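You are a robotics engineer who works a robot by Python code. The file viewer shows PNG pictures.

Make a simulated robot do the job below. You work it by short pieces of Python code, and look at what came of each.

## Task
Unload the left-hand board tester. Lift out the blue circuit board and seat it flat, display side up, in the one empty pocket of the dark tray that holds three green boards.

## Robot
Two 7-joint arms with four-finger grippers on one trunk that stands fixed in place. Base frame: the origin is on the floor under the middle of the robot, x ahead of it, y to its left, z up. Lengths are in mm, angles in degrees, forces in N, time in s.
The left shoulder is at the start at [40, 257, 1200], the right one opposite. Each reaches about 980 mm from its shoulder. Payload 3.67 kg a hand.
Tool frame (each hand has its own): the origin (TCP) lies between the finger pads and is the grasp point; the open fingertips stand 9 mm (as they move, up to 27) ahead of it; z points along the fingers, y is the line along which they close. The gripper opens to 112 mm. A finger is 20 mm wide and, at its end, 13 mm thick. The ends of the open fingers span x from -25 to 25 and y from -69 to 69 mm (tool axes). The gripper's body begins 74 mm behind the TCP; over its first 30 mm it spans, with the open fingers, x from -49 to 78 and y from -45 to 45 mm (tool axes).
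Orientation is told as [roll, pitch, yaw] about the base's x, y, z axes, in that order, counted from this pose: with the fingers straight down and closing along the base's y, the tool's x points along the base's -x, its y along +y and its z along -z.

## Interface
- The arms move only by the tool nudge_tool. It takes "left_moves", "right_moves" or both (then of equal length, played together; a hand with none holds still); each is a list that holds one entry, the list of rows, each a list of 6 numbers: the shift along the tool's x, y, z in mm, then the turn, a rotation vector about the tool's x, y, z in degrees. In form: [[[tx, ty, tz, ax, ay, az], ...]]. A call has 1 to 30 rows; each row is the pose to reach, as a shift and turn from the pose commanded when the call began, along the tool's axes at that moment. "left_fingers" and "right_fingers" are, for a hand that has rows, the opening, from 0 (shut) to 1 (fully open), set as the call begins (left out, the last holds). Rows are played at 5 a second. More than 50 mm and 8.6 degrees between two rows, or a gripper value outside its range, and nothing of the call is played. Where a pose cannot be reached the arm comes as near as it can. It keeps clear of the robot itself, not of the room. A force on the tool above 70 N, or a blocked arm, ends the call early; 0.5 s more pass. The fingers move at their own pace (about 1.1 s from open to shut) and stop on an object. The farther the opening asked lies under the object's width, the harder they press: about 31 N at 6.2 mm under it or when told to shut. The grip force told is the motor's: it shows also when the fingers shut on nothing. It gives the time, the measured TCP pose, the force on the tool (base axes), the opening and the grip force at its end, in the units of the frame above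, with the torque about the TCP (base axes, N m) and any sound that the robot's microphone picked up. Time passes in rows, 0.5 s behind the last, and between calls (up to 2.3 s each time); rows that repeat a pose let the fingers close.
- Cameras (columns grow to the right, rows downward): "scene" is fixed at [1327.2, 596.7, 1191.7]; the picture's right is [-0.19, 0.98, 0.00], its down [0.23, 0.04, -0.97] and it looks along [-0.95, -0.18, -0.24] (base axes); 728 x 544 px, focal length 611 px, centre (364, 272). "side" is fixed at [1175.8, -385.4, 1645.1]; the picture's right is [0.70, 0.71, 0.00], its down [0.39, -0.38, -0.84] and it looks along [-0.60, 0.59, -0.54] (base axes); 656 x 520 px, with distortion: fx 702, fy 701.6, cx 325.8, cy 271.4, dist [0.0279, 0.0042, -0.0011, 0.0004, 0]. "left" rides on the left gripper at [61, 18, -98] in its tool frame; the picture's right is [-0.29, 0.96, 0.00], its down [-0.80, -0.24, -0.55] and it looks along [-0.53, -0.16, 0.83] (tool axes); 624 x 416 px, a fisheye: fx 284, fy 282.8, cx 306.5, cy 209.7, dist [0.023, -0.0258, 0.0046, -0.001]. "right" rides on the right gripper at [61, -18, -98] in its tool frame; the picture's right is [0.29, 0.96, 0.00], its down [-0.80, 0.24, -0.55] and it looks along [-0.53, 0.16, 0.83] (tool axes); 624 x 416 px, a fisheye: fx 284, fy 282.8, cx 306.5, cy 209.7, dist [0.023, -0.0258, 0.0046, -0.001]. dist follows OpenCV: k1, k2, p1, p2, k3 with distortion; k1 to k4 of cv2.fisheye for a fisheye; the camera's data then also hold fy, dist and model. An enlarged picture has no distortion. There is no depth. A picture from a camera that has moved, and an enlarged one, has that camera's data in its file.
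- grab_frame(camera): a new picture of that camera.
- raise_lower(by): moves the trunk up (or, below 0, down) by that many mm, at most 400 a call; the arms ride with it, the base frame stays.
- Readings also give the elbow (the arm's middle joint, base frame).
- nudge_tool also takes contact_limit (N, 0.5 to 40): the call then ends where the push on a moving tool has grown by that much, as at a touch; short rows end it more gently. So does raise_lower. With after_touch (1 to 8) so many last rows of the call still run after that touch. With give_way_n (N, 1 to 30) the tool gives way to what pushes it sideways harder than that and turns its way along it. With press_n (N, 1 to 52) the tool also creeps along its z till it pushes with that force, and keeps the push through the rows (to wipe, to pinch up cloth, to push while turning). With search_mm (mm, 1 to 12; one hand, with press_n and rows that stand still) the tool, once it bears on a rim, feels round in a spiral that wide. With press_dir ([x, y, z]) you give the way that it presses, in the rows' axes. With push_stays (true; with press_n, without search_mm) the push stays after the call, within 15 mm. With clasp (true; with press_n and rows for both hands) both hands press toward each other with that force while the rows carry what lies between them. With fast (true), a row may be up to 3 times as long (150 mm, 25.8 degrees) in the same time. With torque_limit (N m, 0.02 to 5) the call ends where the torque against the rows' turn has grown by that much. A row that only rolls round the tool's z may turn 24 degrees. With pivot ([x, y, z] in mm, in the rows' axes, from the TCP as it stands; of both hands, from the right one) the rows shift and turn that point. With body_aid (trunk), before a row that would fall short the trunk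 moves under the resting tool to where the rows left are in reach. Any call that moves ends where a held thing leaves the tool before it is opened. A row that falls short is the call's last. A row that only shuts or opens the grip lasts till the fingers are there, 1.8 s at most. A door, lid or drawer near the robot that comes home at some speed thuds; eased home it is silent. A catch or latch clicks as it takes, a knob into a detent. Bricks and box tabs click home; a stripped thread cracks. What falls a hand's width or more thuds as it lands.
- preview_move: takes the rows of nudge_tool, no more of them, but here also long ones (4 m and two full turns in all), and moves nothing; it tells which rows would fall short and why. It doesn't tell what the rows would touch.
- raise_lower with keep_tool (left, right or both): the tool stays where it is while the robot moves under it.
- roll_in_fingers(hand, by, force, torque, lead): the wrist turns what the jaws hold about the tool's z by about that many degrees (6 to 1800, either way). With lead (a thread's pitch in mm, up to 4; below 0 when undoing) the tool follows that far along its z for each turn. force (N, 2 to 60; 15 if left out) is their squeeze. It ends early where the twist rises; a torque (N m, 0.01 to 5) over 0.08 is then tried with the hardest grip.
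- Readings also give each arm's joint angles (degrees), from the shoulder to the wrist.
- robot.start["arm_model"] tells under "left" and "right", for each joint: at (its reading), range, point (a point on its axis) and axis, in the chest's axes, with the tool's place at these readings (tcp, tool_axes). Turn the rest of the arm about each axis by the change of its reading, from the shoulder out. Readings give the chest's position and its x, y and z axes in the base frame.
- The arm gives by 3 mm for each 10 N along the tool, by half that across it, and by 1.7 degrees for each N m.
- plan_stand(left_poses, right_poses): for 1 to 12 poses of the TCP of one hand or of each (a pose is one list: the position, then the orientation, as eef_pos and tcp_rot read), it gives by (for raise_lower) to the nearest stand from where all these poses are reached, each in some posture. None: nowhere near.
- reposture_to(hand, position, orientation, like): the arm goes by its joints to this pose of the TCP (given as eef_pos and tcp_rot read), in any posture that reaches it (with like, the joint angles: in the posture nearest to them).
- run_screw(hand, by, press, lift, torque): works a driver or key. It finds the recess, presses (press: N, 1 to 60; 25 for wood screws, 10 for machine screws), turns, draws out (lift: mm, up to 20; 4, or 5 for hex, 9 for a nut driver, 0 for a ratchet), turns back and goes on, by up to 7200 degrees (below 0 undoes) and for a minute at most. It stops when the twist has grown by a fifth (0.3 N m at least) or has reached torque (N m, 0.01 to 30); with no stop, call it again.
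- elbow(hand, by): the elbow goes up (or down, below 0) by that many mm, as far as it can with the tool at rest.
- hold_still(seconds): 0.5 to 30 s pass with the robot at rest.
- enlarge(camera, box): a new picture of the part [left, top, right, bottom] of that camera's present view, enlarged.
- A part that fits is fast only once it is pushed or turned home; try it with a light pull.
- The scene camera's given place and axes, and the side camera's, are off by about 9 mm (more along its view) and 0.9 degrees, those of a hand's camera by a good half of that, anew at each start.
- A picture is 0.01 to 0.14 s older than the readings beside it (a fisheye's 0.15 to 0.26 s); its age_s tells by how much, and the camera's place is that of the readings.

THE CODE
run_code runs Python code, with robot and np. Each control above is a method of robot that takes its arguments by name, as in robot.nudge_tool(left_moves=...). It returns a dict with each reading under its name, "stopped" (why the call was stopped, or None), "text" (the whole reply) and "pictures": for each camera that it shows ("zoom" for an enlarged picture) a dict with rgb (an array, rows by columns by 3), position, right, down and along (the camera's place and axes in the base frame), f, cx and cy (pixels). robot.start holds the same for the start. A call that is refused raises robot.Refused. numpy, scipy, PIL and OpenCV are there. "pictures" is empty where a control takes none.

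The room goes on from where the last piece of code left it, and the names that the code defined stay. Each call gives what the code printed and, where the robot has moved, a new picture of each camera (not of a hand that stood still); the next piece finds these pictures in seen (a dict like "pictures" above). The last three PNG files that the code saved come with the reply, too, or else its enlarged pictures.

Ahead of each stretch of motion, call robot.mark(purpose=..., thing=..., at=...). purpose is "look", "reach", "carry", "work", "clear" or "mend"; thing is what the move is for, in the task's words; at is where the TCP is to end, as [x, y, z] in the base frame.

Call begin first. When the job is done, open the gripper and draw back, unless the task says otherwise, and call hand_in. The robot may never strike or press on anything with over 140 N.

Request:
begin()

```text
The code runs in /workdir/runs/start0.
t: 0.0
left_eef_pos: [379.9, 568.6, 1199.3]
left_tcp_rot: [0.0, 0.1, 0.0]
left_wrist_force: [0.5, 0.6, 0.1]
left_torque: [-0.03, -0.01, 0.02]
left_grip_width: 112.0
left_gripper_force: 0.0
left_joint angles: [39.3, 110.0, -19.4, 105.3, 111.2, -105.7, 8.2]
left_elbow: [-5.1, 588.2, 1305.2]
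right_eef_pos: [507.4, 7.6, 1215.4]
right_tcp_rot: [0.0, 0.1, 0.0]
right_wrist_force: [-0.1, 0.4, 0.4]
right_torque: [0.03, -0.02, 0.02]
right_grip_width: 112.1
right_gripper_force: 0.1
right_joint angles: [103.6, 19.2, -73.3, 88.8, -76.8, 110.9, -106.1]
right_elbow: [367.4, -343.2, 1290.6]
trunk travel left (down, up): [-320.0, 193.0]
chest position: [4.0, 2.2, 1197.8]
chest axes: [[1.0, 0.0004, -0.0037], [-0.0004, 1.0, -0.0022], [0.0037, 0.0022, 1.0]]
at 0 s; pictures: scene, right, left, side
```

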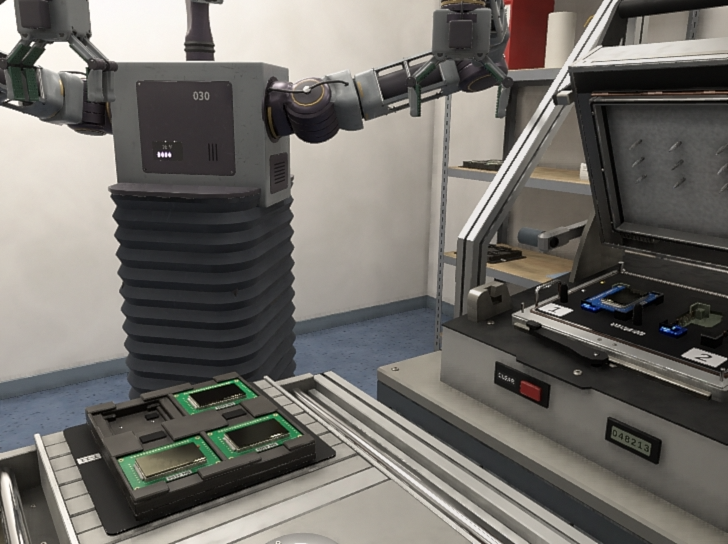

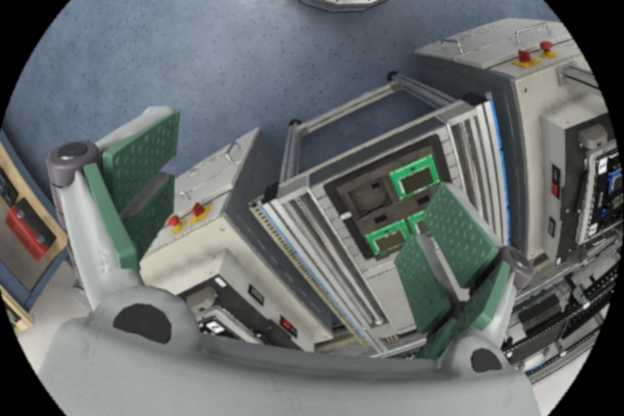

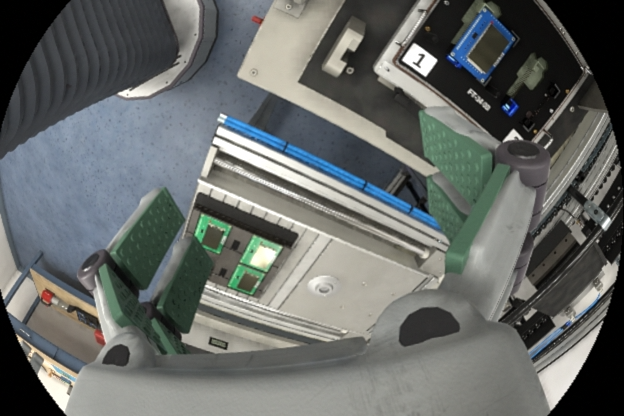

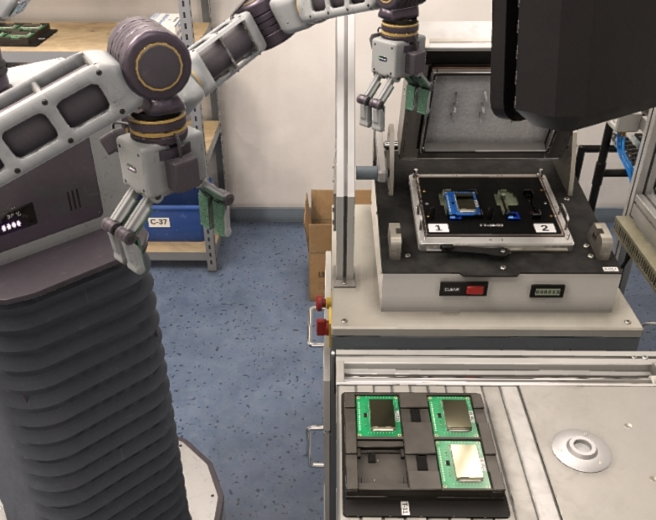

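```python
print(robot.start.keys())
for k,v in robot.start['pictures'].items():
    print(k,{a:(b if a!='rgb' else b.shape) for a,b in v.items()})
print(robot.start['arm_model'])
z1=robot.enlarge(camera='side',box=[420,170,520,250])
z2=robot.enlarge(camera='scene',box=[560,255,690,352])
z3=robot.enlarge(camera='left',box=[420,0,570,100])
print(z1['text'])
```

```text
dict_keys(['stopped', 'text', 't', 'left_eef_pos', 'left_tcp_rot', 'left_wrist_force', 'left_torque', 'left_grip_width', 'left_gripper_force', 'left_joint angles', 'left_elbow', 'right_eef_pos', 'right_tcp_rot', 'right_wrist_force', 'right_torque', 'right_grip_width', 'right_gripper_force', 'right_joint angles', 'right_elbow', 'trunk travel left (down, up)', 'chest position', 'chest axes', 'pictures', 'arm_model'])
scene {'position': array([1327.2,  596.7, 1191.7]), 'right': array([-0.1864,  0.9825,  0.    ]), 'down': array([ 0.2348,  0.0445, -0.971 ]), 'along': array([-0.954, -0.181, -0.239]), 'f': 611.3, 'cx': 364.0, 'cy': 272.0, 'age_s': 0.115, 'rgb': (544, 728, 3)}
right {'position': array([ 447. ,  -11.9, 1312.5]), 'right': array([-2.881e-01,  9.576e-01,  9.000e-04]), 'down': array([0.7978, 0.2396, 0.5533]), 'along': array([ 0.5296,  0.1602, -0.8329]), 'f': 284.0, 'cx': 306.5, 'cy': 209.7, 'fy': 282.8, 'dist': array([ 0.023 , -0.0258,  0.0046, -0.001 ]), 'model': 'fisheye', 'age_s': 0.195, 'rgb': (416, 624, 3)}
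left {'position': array([ 318.7,  587.5, 1298.7]), 'right': array([ 2.870e-01,  9.579e-01, -1.000e-04]), 'down': array([ 0.7982, -0.2391,  0.5529]), 'along': array([ 0.5296, -0.1587, -0.8333]), 'f': 284.0, 'cx': 306.5, 'cy': 209.7, 'fy': 282.8, 'dist': array([ 0.023 , -0.0258,  0.0046, -0.001 ]), 'model': 'fisheye', 'age_s': 0.158, 'rgb': (416, 624, 3)}
side {'position': array([1175.8, -385.4, 1645.1]), 'right': array([0.7019, 0.7122, 0.    ]), 'down': array([ 0.3854, -0.3798, -0.841 ]), 'along': array([-0.599 ,  0.5903, -0.5411]), 'f': 702.0, 'cx': 325.8, 'cy': 271.4, 'fy': 701.6, 'dist': array([ 0.0279,  0.0042, -0.0011,  0.0004,  0.    ]), 'model': 'radial', 'age_s': 0.117, 'rgb': (520, 656, 3)}
{'left': {'at': [39.31, 110.02, -19.4, 105.29, 111.19, -105.75, 8.24], 'range': [[-66.0, 170.0], [-23.0, 147.0], [-147.0, 147.0], [2.0, 144.0], [-164.0, 164.0], [-115.0, 115.0], [-172.0, 172.0]], 'point': [[35.6, 178.5, 1.4], [35.6, 253.9, 1.6], [12.6, 353.0, 29.7], [-11.1, 587.6, 106.8], [111.6, 600.2, 153.5], [369.9, 562.5, 228.8], [370.3, 562.7, 173.8]], 'axis': [[0.0, -1.0, -0.0022], [0.7714, -0.0014, 0.6364], [0.2179, -0.939, -0.2661], [0.3078, 0.3249, -0.8943], [-0.9508, 0.1387, -0.2769], [-0.143, -0.9897, -0.0045], [-0.0062, -0.0036, 1.0]], 'slides': [False, False, False, False, False, False, False], 'tcp': [371.3, 563.3, 7.3], 'tool_axes': [[-1.0, -0.0002, -0.0062], [-0.0002, 1.0, 0.0036], [0.0062, 0.0036, -1.0]]}, 'right': {'at': [103.65, 19.22, -73.27, 88.79, -76.8, 110.9, -106.05], 'range': [[-66.0, 170.0], [-23.0, 147.0], [-147.0, 147.0], [2.0, 144.0], [-164.0, 164.0], [-115.0, 115.0], [-172.0, 172.0]], 'point': [[35.6, -183.7, 0.7], [35.6, -259.1, 0.5], [132.3, -293.9, 24.3], [365.5, -345.8, 91.3], [427.7, -242.4, 144.6], [497.4, 1.1, 242.8], [497.7, 1.3, 187.8]],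 'axis': [[0.0, -1.0, -0.0022], [0.2395, 0.0021, -0.9709], [0.9168, -0.3297, 0.2255], [-0.3214, -0.2737, 0.9065], [0.2564, 0.8964, 0.3616], [-0.9609, 0.2769, -0.0052], [0.0064, 0.0036, -1.0]], 'slides': [False, False, False, False, False, False, False], 'tcp': [498.8, 1.9, 21.3], 'tool_axes': [[-1.0, 0.0004, -0.0064], [0.0003, 1.0, 0.0036], [0.0064, 0.0036, -1.0]]}}
6.51 times; it has an f, cx and cy of its own
at 0 s; pictures: 002_zoom.png, 003_zoom.png, 004_zoom.png
```

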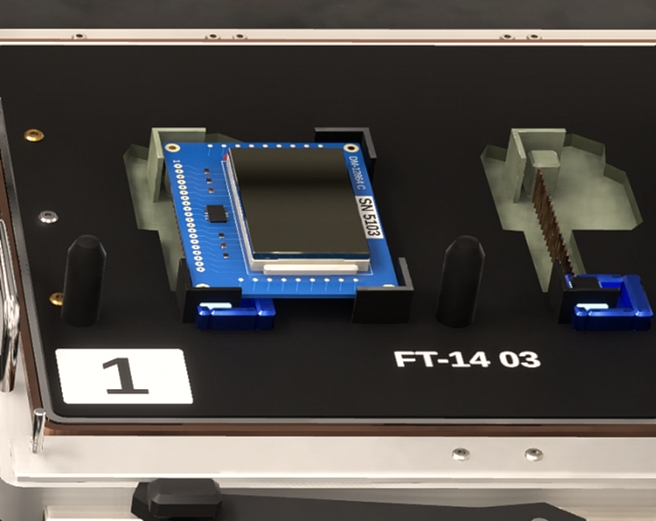

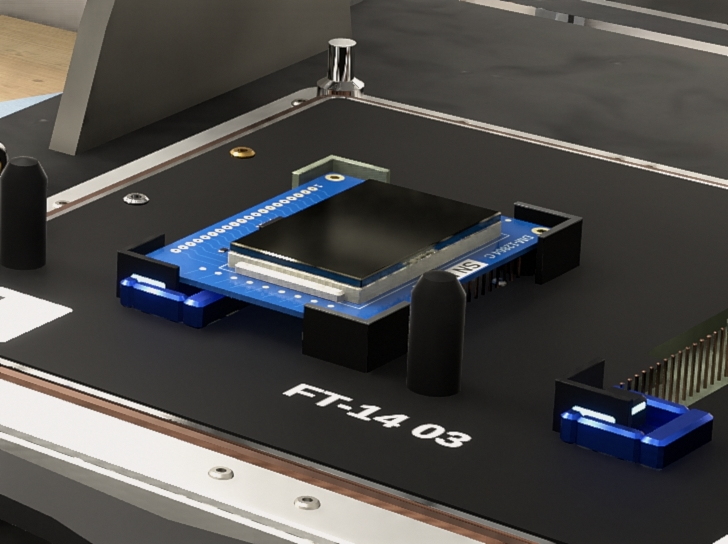

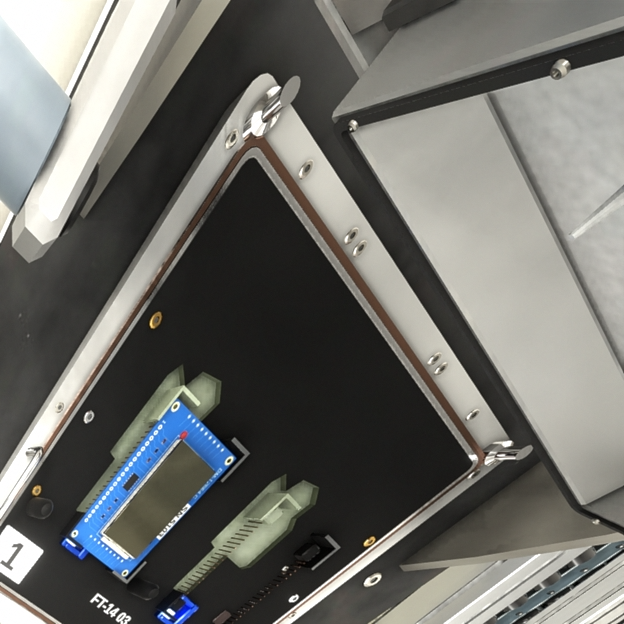

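```python
import cv2
from PIL import Image
def info(p): return {a:(b if a!='rgb' else b.shape) for a,b in p.items()}
for z in (z1,z2,z3): print(info(z['pictures']['zoom']))
Z1,Z2,Z3=[z['pictures']['zoom'] for z in (z1,z2,z3)]
def zoom(cam,box):
    return robot.enlarge(camera=cam,box=box)['pictures']['zoom']
T1=zoom('side',[335,380,515,520])
T2=zoom('scene',[70,350,330,544])
T3=zoom('right',[325,140,455,270])
for z in (T1,T2,T3): print(info(z))
```

```text
{'position': array([1175.8, -385.4, 1645.1]), 'right': array([0.7019, 0.7122, 0.    ]), 'down': array([ 0.3854, -0.3798, -0.841 ]), 'along': array([-0.599 ,  0.5903, -0.5411]), 'f': 4570.1, 'cx': -608.7, 'cy': 659.4, 'age_s': 0.117, 'rgb': (521, 656, 3)}
{'position': array([1327.2,  596.7, 1191.7]), 'right': array([-0.1864,  0.9825,  0.    ]), 'down': array([ 0.2348,  0.0445, -0.971 ]), 'along': array([-0.954, -0.181, -0.239]), 'f': 3423.1, 'cx': -1097.6, 'cy': 95.6, 'age_s': 0.115, 'rgb': (544, 728, 3)}
{'position': array([ 318.7,  587.5, 1298.7]), 'right': array([ 2.870e-01,  9.579e-01, -1.000e-04]), 'down': array([ 0.7982, -0.2391,  0.5529]), 'along': array([ 0.5296, -0.1587, -0.8333]), 'f': 364.2, 'cx': -157.2, 'cy': 780.9, 'age_s': 0.158, 'rgb': (624, 624, 3)}
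{'position': array([1175.8, -385.4, 1645.1]), 'right': array([0.7019, 0.7122, 0.    ]), 'down': array([ 0.3854, -0.3798, -0.841 ]), 'along': array([-0.599 ,  0.5903, -0.5411]), 'f': 2564.6, 'cx': -33.5, 'cy': -390.9, 'age_s': 0.117, 'rgb': (521, 656, 3)}
{'position': array([1327.2,  596.7, 1191.7]), 'right': array([-0.1864,  0.9825,  0.    ]), 'down': array([ 0.2348,  0.0445, -0.971 ]), 'along': array([-0.954, -0.181, -0.239]), 'f': 1711.6, 'cx': 823.2, 'cy': -217.6, 'age_s': 0.115, 'rgb': (544, 728, 3)}
{'position': array([ 447. ,  -11.9, 1312.5]), 'right': array([-2.881e-01,  9.576e-01,  9.000e-04]), 'down': array([0.7978, 0.2396, 0.5533]), 'along': array([ 0.5296,  0.1602, -0.8329]), 'f': 1196.6, 'cx': -78.0, 'cy': 334.8, 'age_s': 0.195, 'rgb': (624, 624, 3)}
at 0 s; pictures: 005_zoom.png, 006_zoom.png, 007_zoom.png
```

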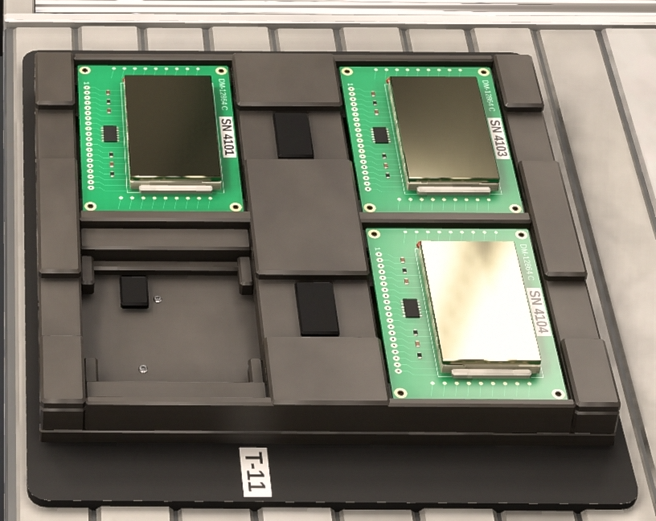

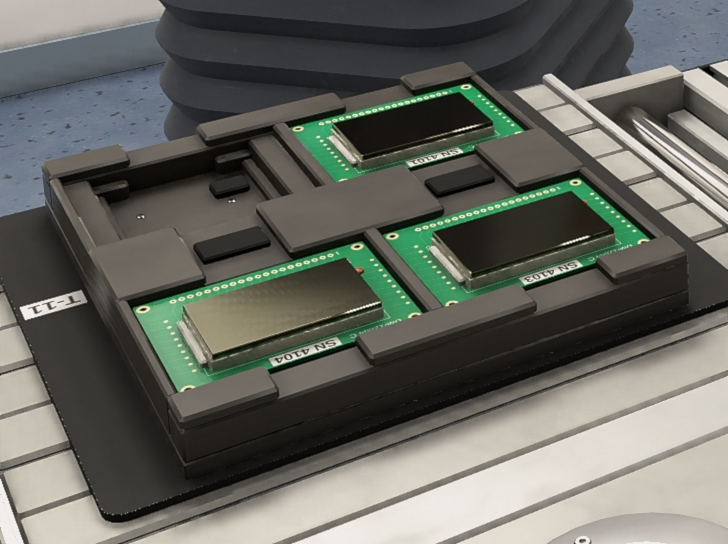

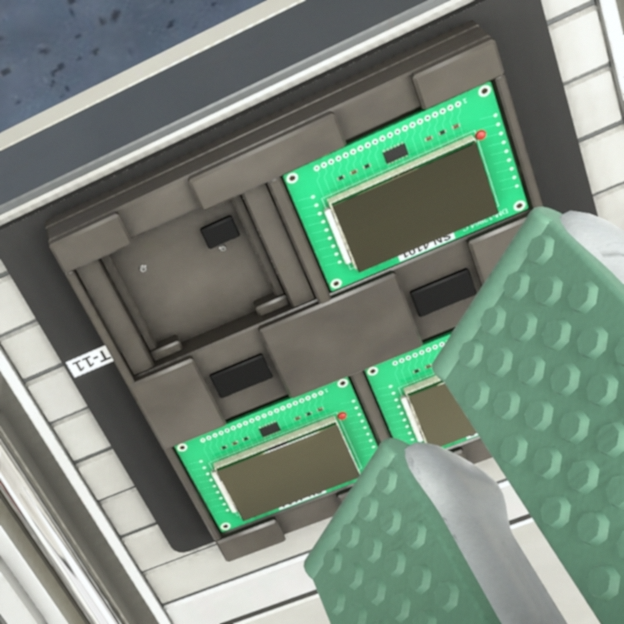

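```python
np.set_printoptions(precision=1,suppress=True,linewidth=150)
def ray(p,uv):
    u,v=uv
    if p.get('model')=='fisheye':
        K=np.array([[p['f'],0,p['cx']],[0,p['fy'],p['cy']],[0,0,1]])
        x,y=cv2.fisheye.undistortPoints(np.array([[[u,v]]],float),K,np.array(p['dist'],float))[0,0]
    elif p.get('model')=='radial':
        K=np.array([[p['f'],0,p['cx']],[0,p['fy'],p['cy']],[0,0,1]])
        x,y=cv2.undistortPoints(np.array([[[u,v]]],float),K,np.array(p['dist'],float))[0,0]
    else:
        x=(u-p['cx'])/p['f'];y=(v-p['cy'])/p['f']
    d=x*np.array(p['right'])+y*np.array(p['down'])+np.array(p['along'])
    return np.array(p['position'],float),d/np.linalg.norm(d)
def tri(*obs):
    A=np.zeros((3,3));b=np.zeros(3);rs=[ray(p,uv) for p,uv in obs]
    for o,d in rs:
        M=np.eye(3)-np.outer(d,d);A+=M;b+=M@o
    X=np.linalg.solve(A,b)
    return X,np.array([np.linalg.norm(np.cross(X-o,d)) for o,d in rs])
def onz(p,uv,z):
    o,d=ray(p,uv);return o+d*(z-o[2])/d[2]
def proj(p,X):
    X=np.atleast_2d(X)-p['position']
    c=np.stack([X@p['right'],X@p['down'],X@p['along']],1)
    if p.get('model')=='fisheye':
        K=np.array([[p['f'],0,p['cx']],[0,p['fy'],p['cy']],[0,0,1]])
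        return cv2.fisheye.projectPoints(c[None],np.zeros(3),np.zeros(3),K,np.array(p['dist'],float))[0][0]
    if p.get('model')=='radial':
        K=np.array([[p['f'],0,p['cx']],[0,p['fy'],p['cy']],[0,0,1]])
        return cv2.projectPoints(c,np.zeros(3),np.zeros(3),K,np.array(p['dist'],float))[0][:,0]
    return c[:,:2]/c[:,2:]*p['f']+[p['cx'],p['cy']]
print('TL',tri((Z1,(172,147)),(Z2,(334,177)),(Z3,(176,407))),tri((Z1,(172,147)),(Z2,(334,177))))
print('TR',tri((Z1,(352,148)),(Z2,(539,231)),(Z3,(229,461))),tri((Z1,(352,148)),(Z2,(539,231))))
print('BL',tri((Z1,(203,287)),(Z3,(79,537))))
print('BR',tri((Z1,(389,288)),(Z3,(125,574))))
print('4101')
for a,b,c in [((84,70),(466,88),(484,91)),((223,70),None,(520,205)),((90,206),(297,129),(292,178)),((235,207),(343,180),(336,284))]:
    o=[(T1,a),(T3,c)]+([(T2,b)] if b else [])
    print(tri(*o))
print('4104')
for a,b,c in [((374,233),(357,246),(342,383)),((522,234),(415,316),None),((400,393),(142,309),(182,447)),((558,393),(187,389),(225,526))]:
    o=[(T1,a),(T2,b)]+([(T3,c)] if c else [])
    print(tri(*o))
print('4103')
for a,b,c in [((347,71),(575,182),None),((484,72),(644,241),None),((370,208),(391,237),(372,371)),((516,209),(452,305),None)]:
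    o=[(T1,a),(T2,b)]+([(T3,c)] if c else [])
    print(tri(*o))
A=zoom('side',[330,0,656,300]);B=zoom('scene',[400,0,728,400]);C=zoom('left',[430,0,540,90])
```

```text
TL (array([319.6, 832.7, 929.9]), array([13.8,  9.8, 10.6])) (array([344.5, 816.4, 937.5]), array([3.5, 3.5]))
TR (array([363.8, 877.5, 929. ]), array([14.1, 10.3, 10.9])) (array([389.8, 859. , 937.5]), array([2.8, 2.8]))
BL (array([378.6, 793.5, 900.2]), array([0.2, 0.2]))
BR (array([423.1, 838.7, 899.3]), array([0.8, 0.8]))
4101
(array([574.1, 273.3, 828.3]), array([11.9,  8.6,  8. ]))
(array([617.2, 336.5, 803.9]), array([0.7, 0.7]))
(array([635.2, 212.9, 828.3]), array([11.4,  8.6,  8.4]))
(array([679.6, 257.9, 828. ]), array([11.5,  8.6,  8.5]))
4104
(array([731.4, 289.1, 827. ]), array([11. ,  8.3,  8.3]))
(array([784.9, 331.4, 833. ]), array([7., 7.]))
(array([792.6, 228.6, 826.6]), array([10.4,  8.5,  8.2]))
(array([837.2, 273.8, 826.2]), array([10.2,  8.2,  8. ]))
4103
(array([670.9, 356.8, 834.3]), array([6.9, 6.9]))
(array([715.1, 401.5, 833.9]), array([7., 7.]))
(array([720.8, 299.8, 826.6]), array([11.1,  8.3,  8.6]))
(array([774.4, 342. , 832.6]), array([7.1, 7.1]))
at 0 s; pictures: 008_zoom.png, 009_zoom.png, 010_zoom.png
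```

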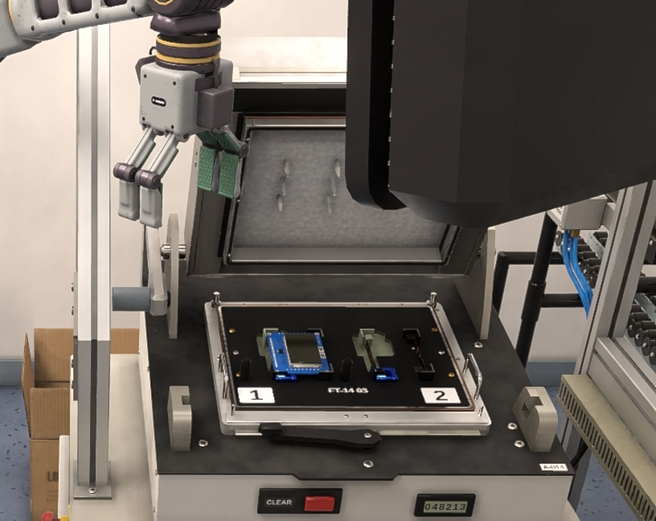

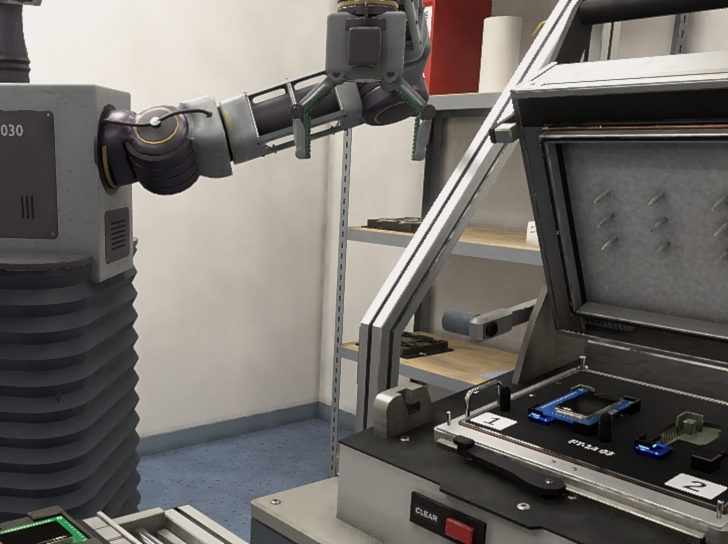

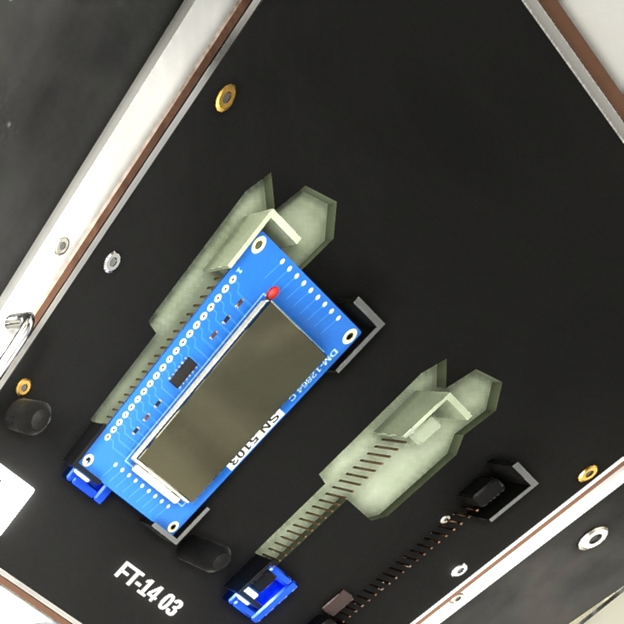

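```python
P1=zoom('side',[338,432,446,518]);P2=zoom('scene',[80,380,200,470]);P3=zoom('right',[332,165,402,235])
```

```text
at 0 s; pictures: 011_zoom.png, 012_zoom.png, 013_zoom.png
```

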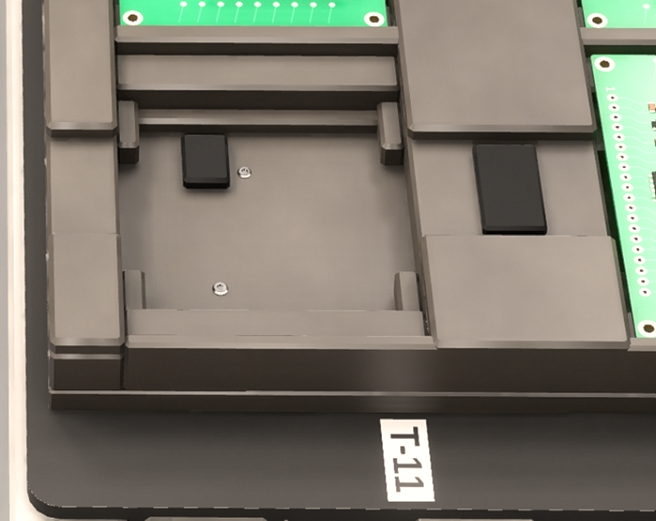

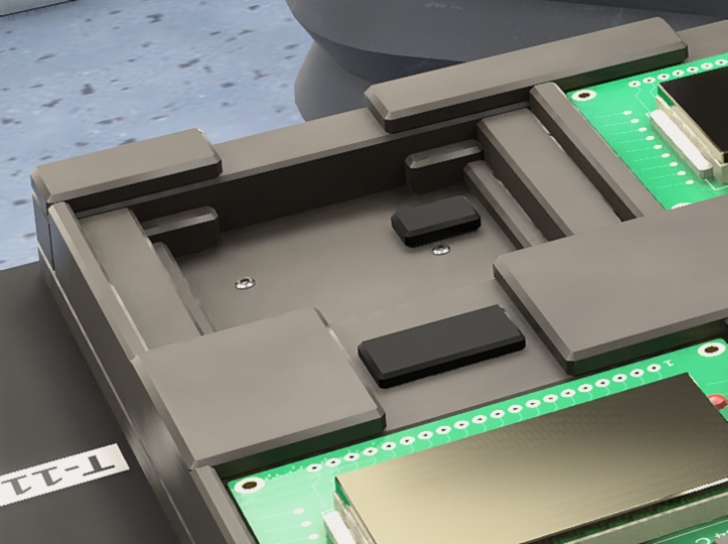

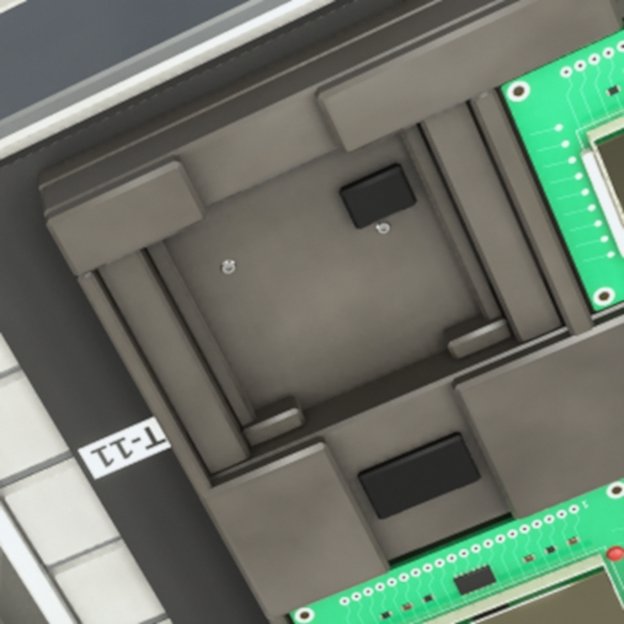

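```python
T4=zoom('left',[185,190,305,310]);R1=zoom('right',[545,130,624,260]);G1=zoom('side',[345,25,455,135])
```

```text
at 0 s; pictures: 014_zoom.png, 015_zoom.png, 016_zoom.png
```

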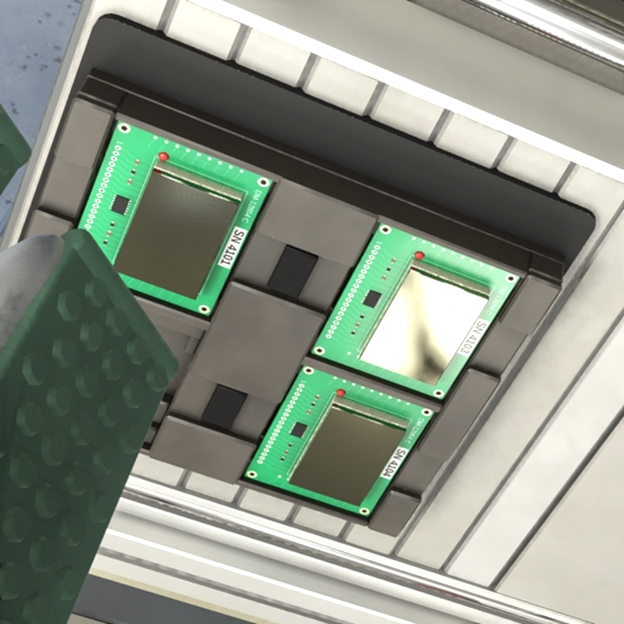

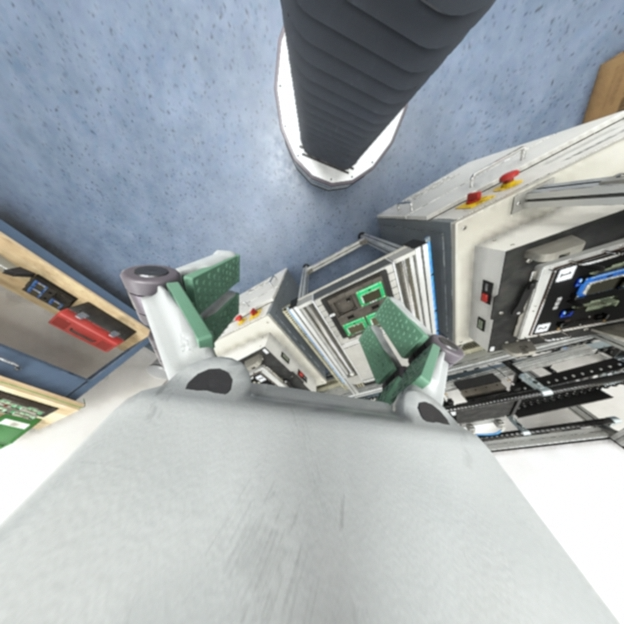

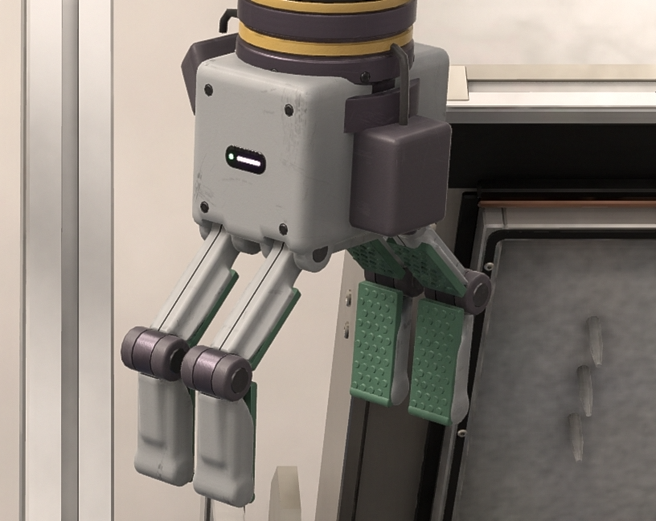

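```python
from scipy.optimize import least_squares
from scipy.spatial.transform import Rotation as Ro
for p in (Z1,T1,P1,A,G1): p['cam']='side'
for p in (Z2,T2,P2,B): p['cam']='scene'
for p in (Z3,C,T4): p['cam']='left'
for p in (T3,P3,R1): p['cam']='right'
S=robot.start['pictures']
for k in S: S[k]['cam']=k
OBS={
'1TL':[(T1,(84,70)),(T2,(466,88)),(T3,(484,91)),(T4,(124,128))],
'1TR':[(T1,(223,70)),(T3,(520,205)),(T4,(263,182))],
'1BL':[(P1,(133,17)),(P2,(584,95)),(P3,(518,91))],
'1BR':[(T4,(204,309)),(P1,(374,19)),(P3,(604,296))],
'3TL':[(T1,(347,71)),(T2,(575,182)),(T4,(385,230))],
'3TR':[(T1,(484,72)),(T2,(644,241)),(T4,(511,278))],
'3BL':[(T2,(391,237)),(T3,(372,371)),(T4,(319,351)),(P1,(597,20))],
'3BR':[(T1,(516,209)),(T2,(452,305)),(T4,(438,393))],
'4TL':[(T4,(309,371)),(P1,(604,64)),(P2,(711,349)),(P3,(617,490))],
'4TR':[(T1,(522,234)),(T2,(415,316)),(T4,(426,412))],
'4BL':[(T4,(252,474)),(P1,(648,328)),(P2,(249,485)),(P3,(304,615))],
'4BR':[(T1,(558,393)),(T2,(187,389)),(T3,(225,526)),(T4,(364,511))],
'bTL':[(Z1,(172,147)),(Z2,(334,177)),(C,(259,244))],
'bTR':[(Z1,(352,148)),(Z2,(539,231)),(C,(349,336))],
'bBL':[(Z1,(203,287)),(C,(88,460))],
'bBR':[(Z1,(389,288)),(C,(173,526))],
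'brass':[(Z1,(34,134)),(Z2,(242,152)),(C,(226,97))],
'silver':[(Z1,(48,216)),(Z2,(136,198)),(C,(112,261))],
's1':[(P1,(244,172)),(P2,(441,249)),(P3,(383,228))],
's2':[(P1,(220,288)),(P2,(245,282)),(P3,(228,266))],
}
KNOWN=[(G1,(351,394),[354.9,624.6,1190.3]),(G1,(447,424),[404.9,624.6,1190.3])]
CAMS=['side','scene','left','right']
COR={c:np.zeros(6) for c in CAMS}
def fix(p,cor=None):
    c=(COR if cor is None else cor)[p['cam']]
    M=np.stack([p['right'],p['down'],p['along']],1)
    M2=M@Ro.from_rotvec(np.radians(c[3:])).as_matrix()
    q=dict(p);q['position']=np.array(p['position'])+M@c[:3];q['right'],q['down'],q['along']=M2.T
    return q
def BA(OBS,KNOWN,planes,sig=1.0):
    names=list(OBS)
    x0=np.concatenate([np.concatenate([COR[c] for c in CAMS])]+[tri(*[(fix(p),uv) for p,uv in OBS[n]])[0] for n in names])
    def res(x):
        cor={c:x[6*i:6*i+6] for i,c in enumerate(CAMS)};X=dict(zip(names,x[24:].reshape(-1,3)));r=[];cache={}
        def F(p):
            if id(p) not in cache: cache[id(p)]=fix(p,cor)
            return cache[id(p)]
        for n in names:
            for p,uv in OBS[n]: r+=list((proj(F(p),X[n])[0]-uv)/p.get('sig',sig))
        for p,uv,Xk in KNOWN: r+=list((proj(F(p),np.array(Xk))[0]-uv)/8)
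        for c in CAMS:
            s=np.array([5,5,8,.55,.55,.55]) if c in('side','scene') else np.array([3,3,4,.3,.3,.3])
            r+=list(cor[c]/s)
        for pl in planes:
            z=np.array([X[n][2] for n in pl]);r+=list((z-z.mean())/0.3)
        return np.array(r)
    s=least_squares(res,x0)
    cov=np.linalg.inv(s.jac.T@s.jac);sd=np.sqrt(np.diag(cov))
    for i,c in enumerate(CAMS): COR[c]=s.x[6*i:6*i+6];print(c,np.round(COR[c],2).tolist(),sd[6*i:6*i+6])
    X=dict(zip(names,s.x[24:].reshape(-1,3)))
    for i,n in enumerate(names): print(n,X[n],sd[24+3*i:27+3*i],[round(float(np.linalg.norm(proj(fix(p),X[n])[0]-uv)),1) for p,uv in OBS[n]])
    return X
PL=[[a+b for a in '134' for b in('TL','TR','BL','BR')],['bTL','bTR','bBL','bBR']]
X=BA(OBS,KNOWN,PL)
```

```text
side [-1.11, -15.12, -0.43, -0.38, -0.25, -0.15] [3.3 3.1 5.  0.1 0.1 0.1]
scene [5.56, -2.17, -10.45, -0.94, 0.41, 0.14] [3.  2.5 3.9 0.1 0.1 0.1]
left [-0.87, -0.1, 4.37, -0.23, -0.15, 0.14] [2.1 2.3 2.  0.1 0.2 0.2]
right [-0.63, 1.5, 3.03, -0.24, -0.18, 0.15] [2.4 2.3 2.1 0.2 0.2 0.2]
1TL [573.3 278.3 822. ] [2.  2.  2.6] [1.6, 1.8, 0.2, 1.1]
1TR [618.  323.7 822.2] [2.  2.  2.6] [1.5, 1.3, 0.9]
1BL [634.4 217.3 822.5] [2.  2.  2.7] [0.3, 1.2, 0.8]
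1BR [679.3 262.5 822.3] [2.  2.  2.7] [0.9, 0.7, 0.2]
3TL [659.5 365.2 822.1] [2.  2.  2.6] [0.4, 1.8, 1.1]
3TR [704.3 410.7 821.9] [2.  2.1 2.6] [0.5, 1.8, 1.5]
3BL [720.8 304.1 822.2] [2.1 2.  2.6] [1.3, 0.3, 0.4, 0.9]
3BR [765.9 349.6 822. ] [2.2 2.1 2.6] [0.4, 1.5, 1.5]
4TL [731.6 293.4 822.3] [2.1 2.  2.6] [1.0, 0.8, 0.4, 0.3]
4TR [776.5 338.8 822.2] [2.2 2.1 2.6] [1.0, 0.8, 1.3]
4BL [792.9 232.1 822.8] [2.3 2.1 2.7] [2.1, 1.5, 1.4, 0.3]
4BR [837.8 277.4 822.5] [2.3 2.1 2.7] [1.9, 1.5, 0.6, 1.0]
bTL [314.1 843.8 917.2] [2.4 3.2 2.5] [4.2, 1.9, 2.6]
bTR [359.3 888.7 917.2] [2.4 3.3 2.5] [4.5, 2.3, 3.5]
bBL [377.8 777.7 914.4] [2.2 2.9 2.5] [6.5, 3.8]
bBR [422.4 822.7 914.3] [2.2 3.  2.5] [6.7, 4.2]
brass [264.3 827.7 911.1] [2.6 3.1 2.5] [1.8, 1.0, 0.9]
silver [301.6 790.8 905.1] [2.4 3.  2.5] [2.1, 1.9, 2.6]
s1 [683.  208.  809.5] [2.1 2.1 2.7] [1.0, 0.6, 0.5]
s2 [704.1 175.4 809.9] [2.1 2.1 2.7] [1.2, 0.8, 0.7]
at 0 s; pictures: none, as the robot has not moved
```

```python
X=BA(OBS,KNOWN,PL[:1])
for a,b in [('bTL','bBL'),('bTR','bBR'),('bTL','bTR'),('bBL','bBR'),('1TL','1BL'),('1TL','1TR'),('4TL','4BL'),('3TL','4TL'),('1TL','3TL')]:
    d=X[b]-X[a];print(a,b,d,np.linalg.norm(d),np.degrees(np.arctan2(d[1],d[0])),np.degrees(np.arcsin(d[2]/np.linalg.norm(d))))
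D1=zoom('side',[400,150,590,290]);D2=zoom('scene',[500,240,728,410]);D3=zoom('left',[370,0,530,130])
```

```text
side [3.55, 0.07, 1.5, 0.39, -0.5, -0.04] [3.4 3.2 5.  0.1 0.1 0.1]
scene [0.55, -2.45, -7.18, -0.75, 0.53, -0.59] [3.  2.5 3.9 0.1 0.1 0.1]
left [0.44, -1.31, 2.14, -0.23, -0.31, 0.2] [2.1 2.3 2.  0.1 0.2 0.2]
right [-0.42, 1.5, 2.52, -0.12, -0.17, 0.19] [2.4 2.3 2.2 0.2 0.2 0.2]
1TL [571.6 278.  822.7] [2.  2.  2.6] [0.8, 0.5, 0.4, 0.2]
1TR [616.3 323.5 822.8] [2.  2.  2.6] [1.4, 0.7, 0.9]
1BL [633.1 217.1 822.9] [2.  2.  2.6] [0.4, 0.3, 0.2]
1BR [677.7 262.2 822.7] [2.  2.  2.6] [0.1, 0.3, 0.2]
3TL [657.5 364.7 822.9] [2.  2.  2.6] [0.0, 0.4, 0.2]
3TR [702.  410.  822.8] [2.  2.1 2.6] [0.8, 0.9, 0.2]
3BL [719.1 303.5 822.8] [2.1 2.  2.6] [0.9, 0.1, 0.3, 0.6]
3BR [763.9 348.9 822.6] [2.2 2.1 2.6] [0.5, 0.6, 0.7]
4TL [729.9 292.9 822.8] [2.1 2.  2.6] [0.9, 0.7, 0.2, 0.5]
4TR [774.6 338.1 822.8] [2.2 2.1 2.6] [0.5, 0.2, 0.7]
4BL [791.4 231.9 822.7] [2.3 2.1 2.6] [0.4, 0.5, 0.3, 0.2]
4BR [836.  276.8 822.8] [2.3 2.1 2.6] [0.6, 0.4, 0.4, 0.3]
bTL [313.7 839.3 926.9] [2.4 3.2 2.5] [0.5, 0.1, 0.4]
bTR [358.6 884.  926.8] [2.4 3.3 2.5] [0.8, 0.7, 0.5]
bBL [374.6 778.8 916. ] [2.2 2.9 2.5] [0.2, 0.3]
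bBR [419.1 823.9 915.5] [2.2 3.  2.5] [0.0, 0.0]
brass [264.1 823.6 920.1] [2.5 3.1 2.5] [0.3, 0.2, 0.1]
silver [300.5 787.4 913.3] [2.4 3.  2.5] [0.3, 0.6, 0.5]
s1 [681.6 208.  809.6] [2.1 2.1 2.7] [0.5, 0.3, 0.4]
s2 [702.7 175.6 809.5] [2.1 2.1 2.7] [0.5, 0.3, 0.3]
bTL bBL [ 60.9 -60.5 -10.9] 86.55632151182509 -44.78018883615421 -7.2674488372007895
bTR bBR [ 60.4 -60.1 -11.2] 85.94737254323184 -44.81354864139156 -7.510625295681543
bTL bTR [44.9 44.7 -0.1] 63.36678751565747 44.83903489994725 -0.11609324466591966
bBL bBR [44.4 45.1 -0.4] 63.31741050527475 45.42782059405729 -0.37382721935148117
1TL 1BL [ 61.4 -60.9   0.2] 86.5249091712232 -44.75192583003485 0.13135455210535446
1TL 1TR [44.6 45.5  0.1] 63.73047768434654 45.54977661330035 0.059761839629321245
4TL 4BL [ 61.4 -61.   -0.1] 86.5805061651833 -44.797301313085065 -0.04823253653698836
3TL 4TL [ 72.4 -71.8  -0.1] 102.00320110707187 -44.76008796685878 -0.053188886472273704
1TL 3TL [85.9 86.7  0.2] 122.0125423128176 45.268083593327326 0.07078092112911287
at 0 s; pictures: 017_zoom.png, 018_zoom.png, 019_zoom.png
```

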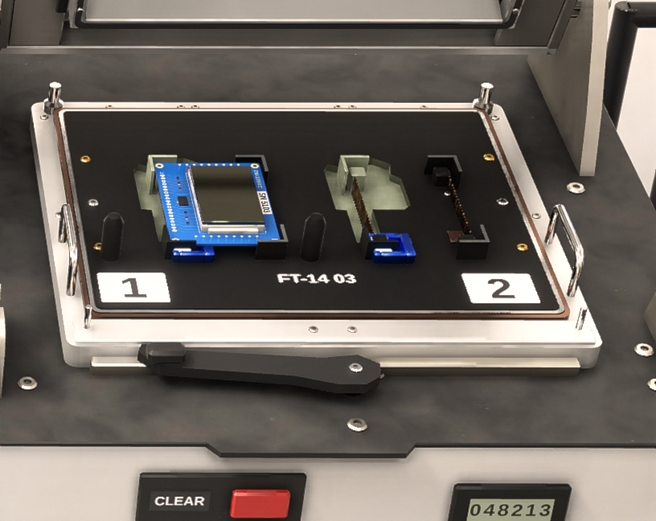

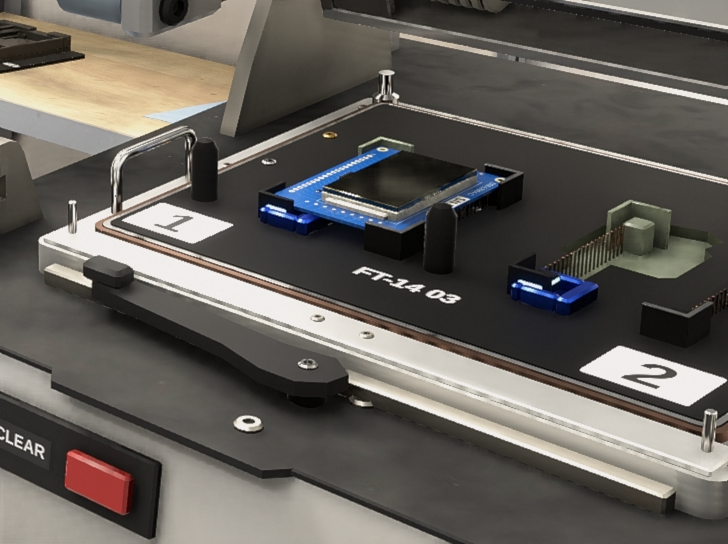

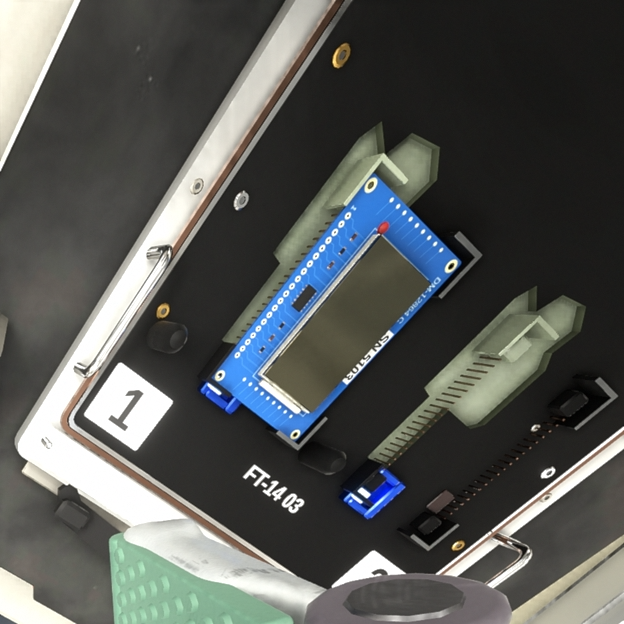

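```python
for p,c in ((D1,'side'),(D2,'scene'),(D3,'left')): p['cam']=c
def frames(X):
    global Ot,Rt,Ob,Rb
    c={a:np.mean([X[a+b] for b in('TL','TR','BL','BR')],0) for a in '134b'}
    u=c['3']-c['1'];u[2]=0;u/=np.linalg.norm(u);w=np.array([0,0,1.]);Rt=np.stack([u,np.cross(w,u),w],1)
    Ot=c['1']+c['4']-c['3']
    Ob=c['b'];u=X['bTR']-X['bTL']+X['bBR']-X['bBL'];v=X['bTL']-X['bBL']+X['bTR']-X['bBR']
    v/=np.linalg.norm(v);u=np.cross(v,[0,0,1]);u/=np.linalg.norm(u);Rb=np.stack([u,v,np.cross(u,v)],1)
frames(X);print(Ot,Ob);print(np.round(Rt,4).tolist(),np.round(Rb,4).tolist())
def tt(name,*o):
    P,e=tri(*[(fix(p),uv) for p,uv in o]);print(name,(P-Ot)@Rt,e)
def tb(name,*o):
    P,e=tri(*[(fix(p),uv) for p,uv in o]);print(name,(P-Ob)@Rb,e,P)
tt('LF block back outer',(P1,(53,235)),(P2,(197,130)),(P3,(178,162)))
tt('LF block back inner',(P1,(115,235)),(P2,(216,160)),(P3,(201,213)))
tt('LM block front outer',(P1,(51,124)),(P2,(371,88)),(P3,(324,93)))
tt('LM block front inner',(P1,(112,123)),(P2,(388,118)),(P3,(347,148)))
tt('CM block front left',(P1,(411,126)),(P2,(499,259)),(P3,(460,385)))
tt('CM block front right',(P1,(590,126)),(P2,(572,361)),(P3,(516,514)))
tt('CF block back left',(P1,(426,236)),(P2,(318,309)),(P3,(323,448)))
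tt('CF block back right',(P1,(612,238)),(P2,(381,408)),(P3,(385,568)))
tt('pad TL',(P1,(475,145)),(P2,(500,306)),(P3,(460,436)))
tt('pad TR',(P1,(536,145)),(P2,(523,335)),(P3,(478,479)))
tt('pad BL',(P1,(483,228)),(P2,(361,345)),(P3,(362,474)))
tt('pad BR',(P1,(544,228)),(P2,(380,375)),(P3,(381,516)))
tt('far ledge front left',(P1,(118,90)),(P2,(483,120)),(P3,(425,122)))
tt('divider front left',(P1,(116,41)),(P2,(535,88)),(P3,(476,100)))
tt('near ledge back left',(P1,(128,311)),(P2,(130,209)),(P3,(146,248)))
tt('near wall left',(P1,(127,340)),(P2,(62,203)),(P3,(88,275)))
tt('pocket pad BL',(P1,(185,181)),(P2,(394,213)),(P3,(342,192)))
tt('pocket pad TR',(P1,(226,135)),(P2,(478,217)),(P3,(415,203)))
tt('stub far-left',(P1,(134,147)),(P2,(415,162)))
tb('display TL',(Z1,(229,149)),(Z2,(372,180)),(C,(273,302)))
tb('display TR',(Z1,(343,149)),(Z2,(501,213)),(C,(326,354)))
tb('display BL',(Z1,(252,252)),(Z2,(232,239)),(C,(138,459)))
tb('display BR',(Z1,(369,253)),(Z2,(361,279)),(C,(188,502)))
tb('guide BR outer',(Z1,(412,289)),(Z2,(370,323)),(C,(178,545)))
tb('guide BR end',(Z1,(356,290)),(Z2,(303,309)),(C,(153,524)))
tb('guide TR outer',(Z1,(368,128)),(Z2,(583,217)),(C,(384,323)))
tb('guide TR end',(Z1,(376,160)),(Z2,(545,236)),(C,(339,374)))
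tb('guide TL outer',(Z1,(151,128)),(Z2,(331,156)),(C,(273,208)))
tb('guide BL side end',(Z1,(181,259)),(Z2,(163,235)))
tb('post R top',(Z1,(466,240)),(Z2,(438,275)),(C,(218,556)))
tb('post L top',(Z1,(87,240)),(Z2,(22,161)),(C,(36,417)))
tb('silver',*OBS['silver'])
L1=zoom('scene',[520,0,728,200]);L2=zoom('side',[330,0,530,160])
```

```text
[697.  198.3 822.8] [366.5 831.5 921.3]
[[0.7045, -0.7097, 0.0], [0.7097, 0.7045, 0.0], [0.0, 0.0, 1.0]] [[0.7046, -0.7037, 0.0913], [0.7096, 0.6987, -0.0906], [-0.0, 0.1286, 0.9917]]
LF block back outer [-54.1 -18.1   3.3] [0.3 0.4 0.4]
LF block back inner [-38.6 -18.2   3. ] [0.3 0.1 0.3]
LM block front outer [-54.2  18.7   3.1] [0.5 0.4 0.4]
LM block front inner [-38.4  18.2   3.2] [0.4 0.5 0.3]
CM block front left [37.7 18.6  2.9] [0.1 0.2 0.3]
CM block front right [83.4 18.3  2.5] [0.7 0.4 0.4]
CF block back left [ 38.6 -17.8   3.4] [0.3 0.5 0.4]
CF block back right [ 83.6 -18.    3.4] [0.6 0.6 0.6]
pad TL [53.6 13.6  1.4] [0.1 0.  0.1]
pad TR [68.7 13.2  2. ] [0.3 0.3 0.4]
pad BL [ 53.1 -13.    0.9] [0.1 0.2 0.3]
pad BR [ 67.9 -13.4   1.6] [0.3 0.3 0.3]
far ledge front left [-35.   36.5  -1.6] [1.8 0.6 1.4]
divider front left [-36.1  48.9   2.4] [0.8 0.4 0.6]
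near ledge back left [-34.8 -36.   -2. ] [1.4 0.8 2. ]
near wall left [-36.2 -49.5   2.6] [0.5 0.3 0.3]
pocket pad BL [-19.7  12.6 -10.6] [0.4 0.3 0.1]
pocket pad TR [ -8.5  27.3 -10.3] [0.2 0.1 0.1]
stub far-left [-32.5  20.7  -6.5] [0.7 0.7]
display TL [-13.   32.5   6.8] [0.9 0.2 0.8] [335.  844.4 932.2]
display TR [25.9 32.9  6.3] [0.5 0.4 0.5] [362.2 872.3 931.8]
display BL [-13.9 -32.1   7.5] [0.7 0.9 0.4] [380.  798.5 924.6]
display BR [ 25.3 -32.5   6.7] [0.2 0.9 1.1] [407.8 826.2 923.7]
guide BR outer [ 39.  -48.1   3.3] [0.9 0.3 0.7] [428.1 825.2 918.4]
guide BR end [ 19.8 -47.6   2. ] [0.4 0.4 0.6] [414.1 812.  917.1]
guide TR outer [38.6 51.6  3. ] [0.2 0.4 0.2] [357.6 894.6 930.9]
guide TR end [39.  32.2  3. ] [1.1 0.7 0.5] [371.6 881.4 928.4]
guide TL outer [-38.2  51.4   2.7] [0.5 0.1 0.4] [303.6 840.  930.6]
guide BL side end [-37.6 -28.4   1.6] [0.2 0.2] [360.1 784.8 919.3]
post R top [ 53.9 -43.1  18.9] [1.2 0.6 1.6] [436.6 837.9 934.5]
post L top [-73.8 -44.4  19.8] [0.7 0.5 1.1] [347.5 746.3 935.2]
silver [-77.9  14.6 -10. ] [0.1 0.2 0.2] [300.4 787.3 913.2]
at 0 s; pictures: 020_zoom.png, 021_zoom.png
```

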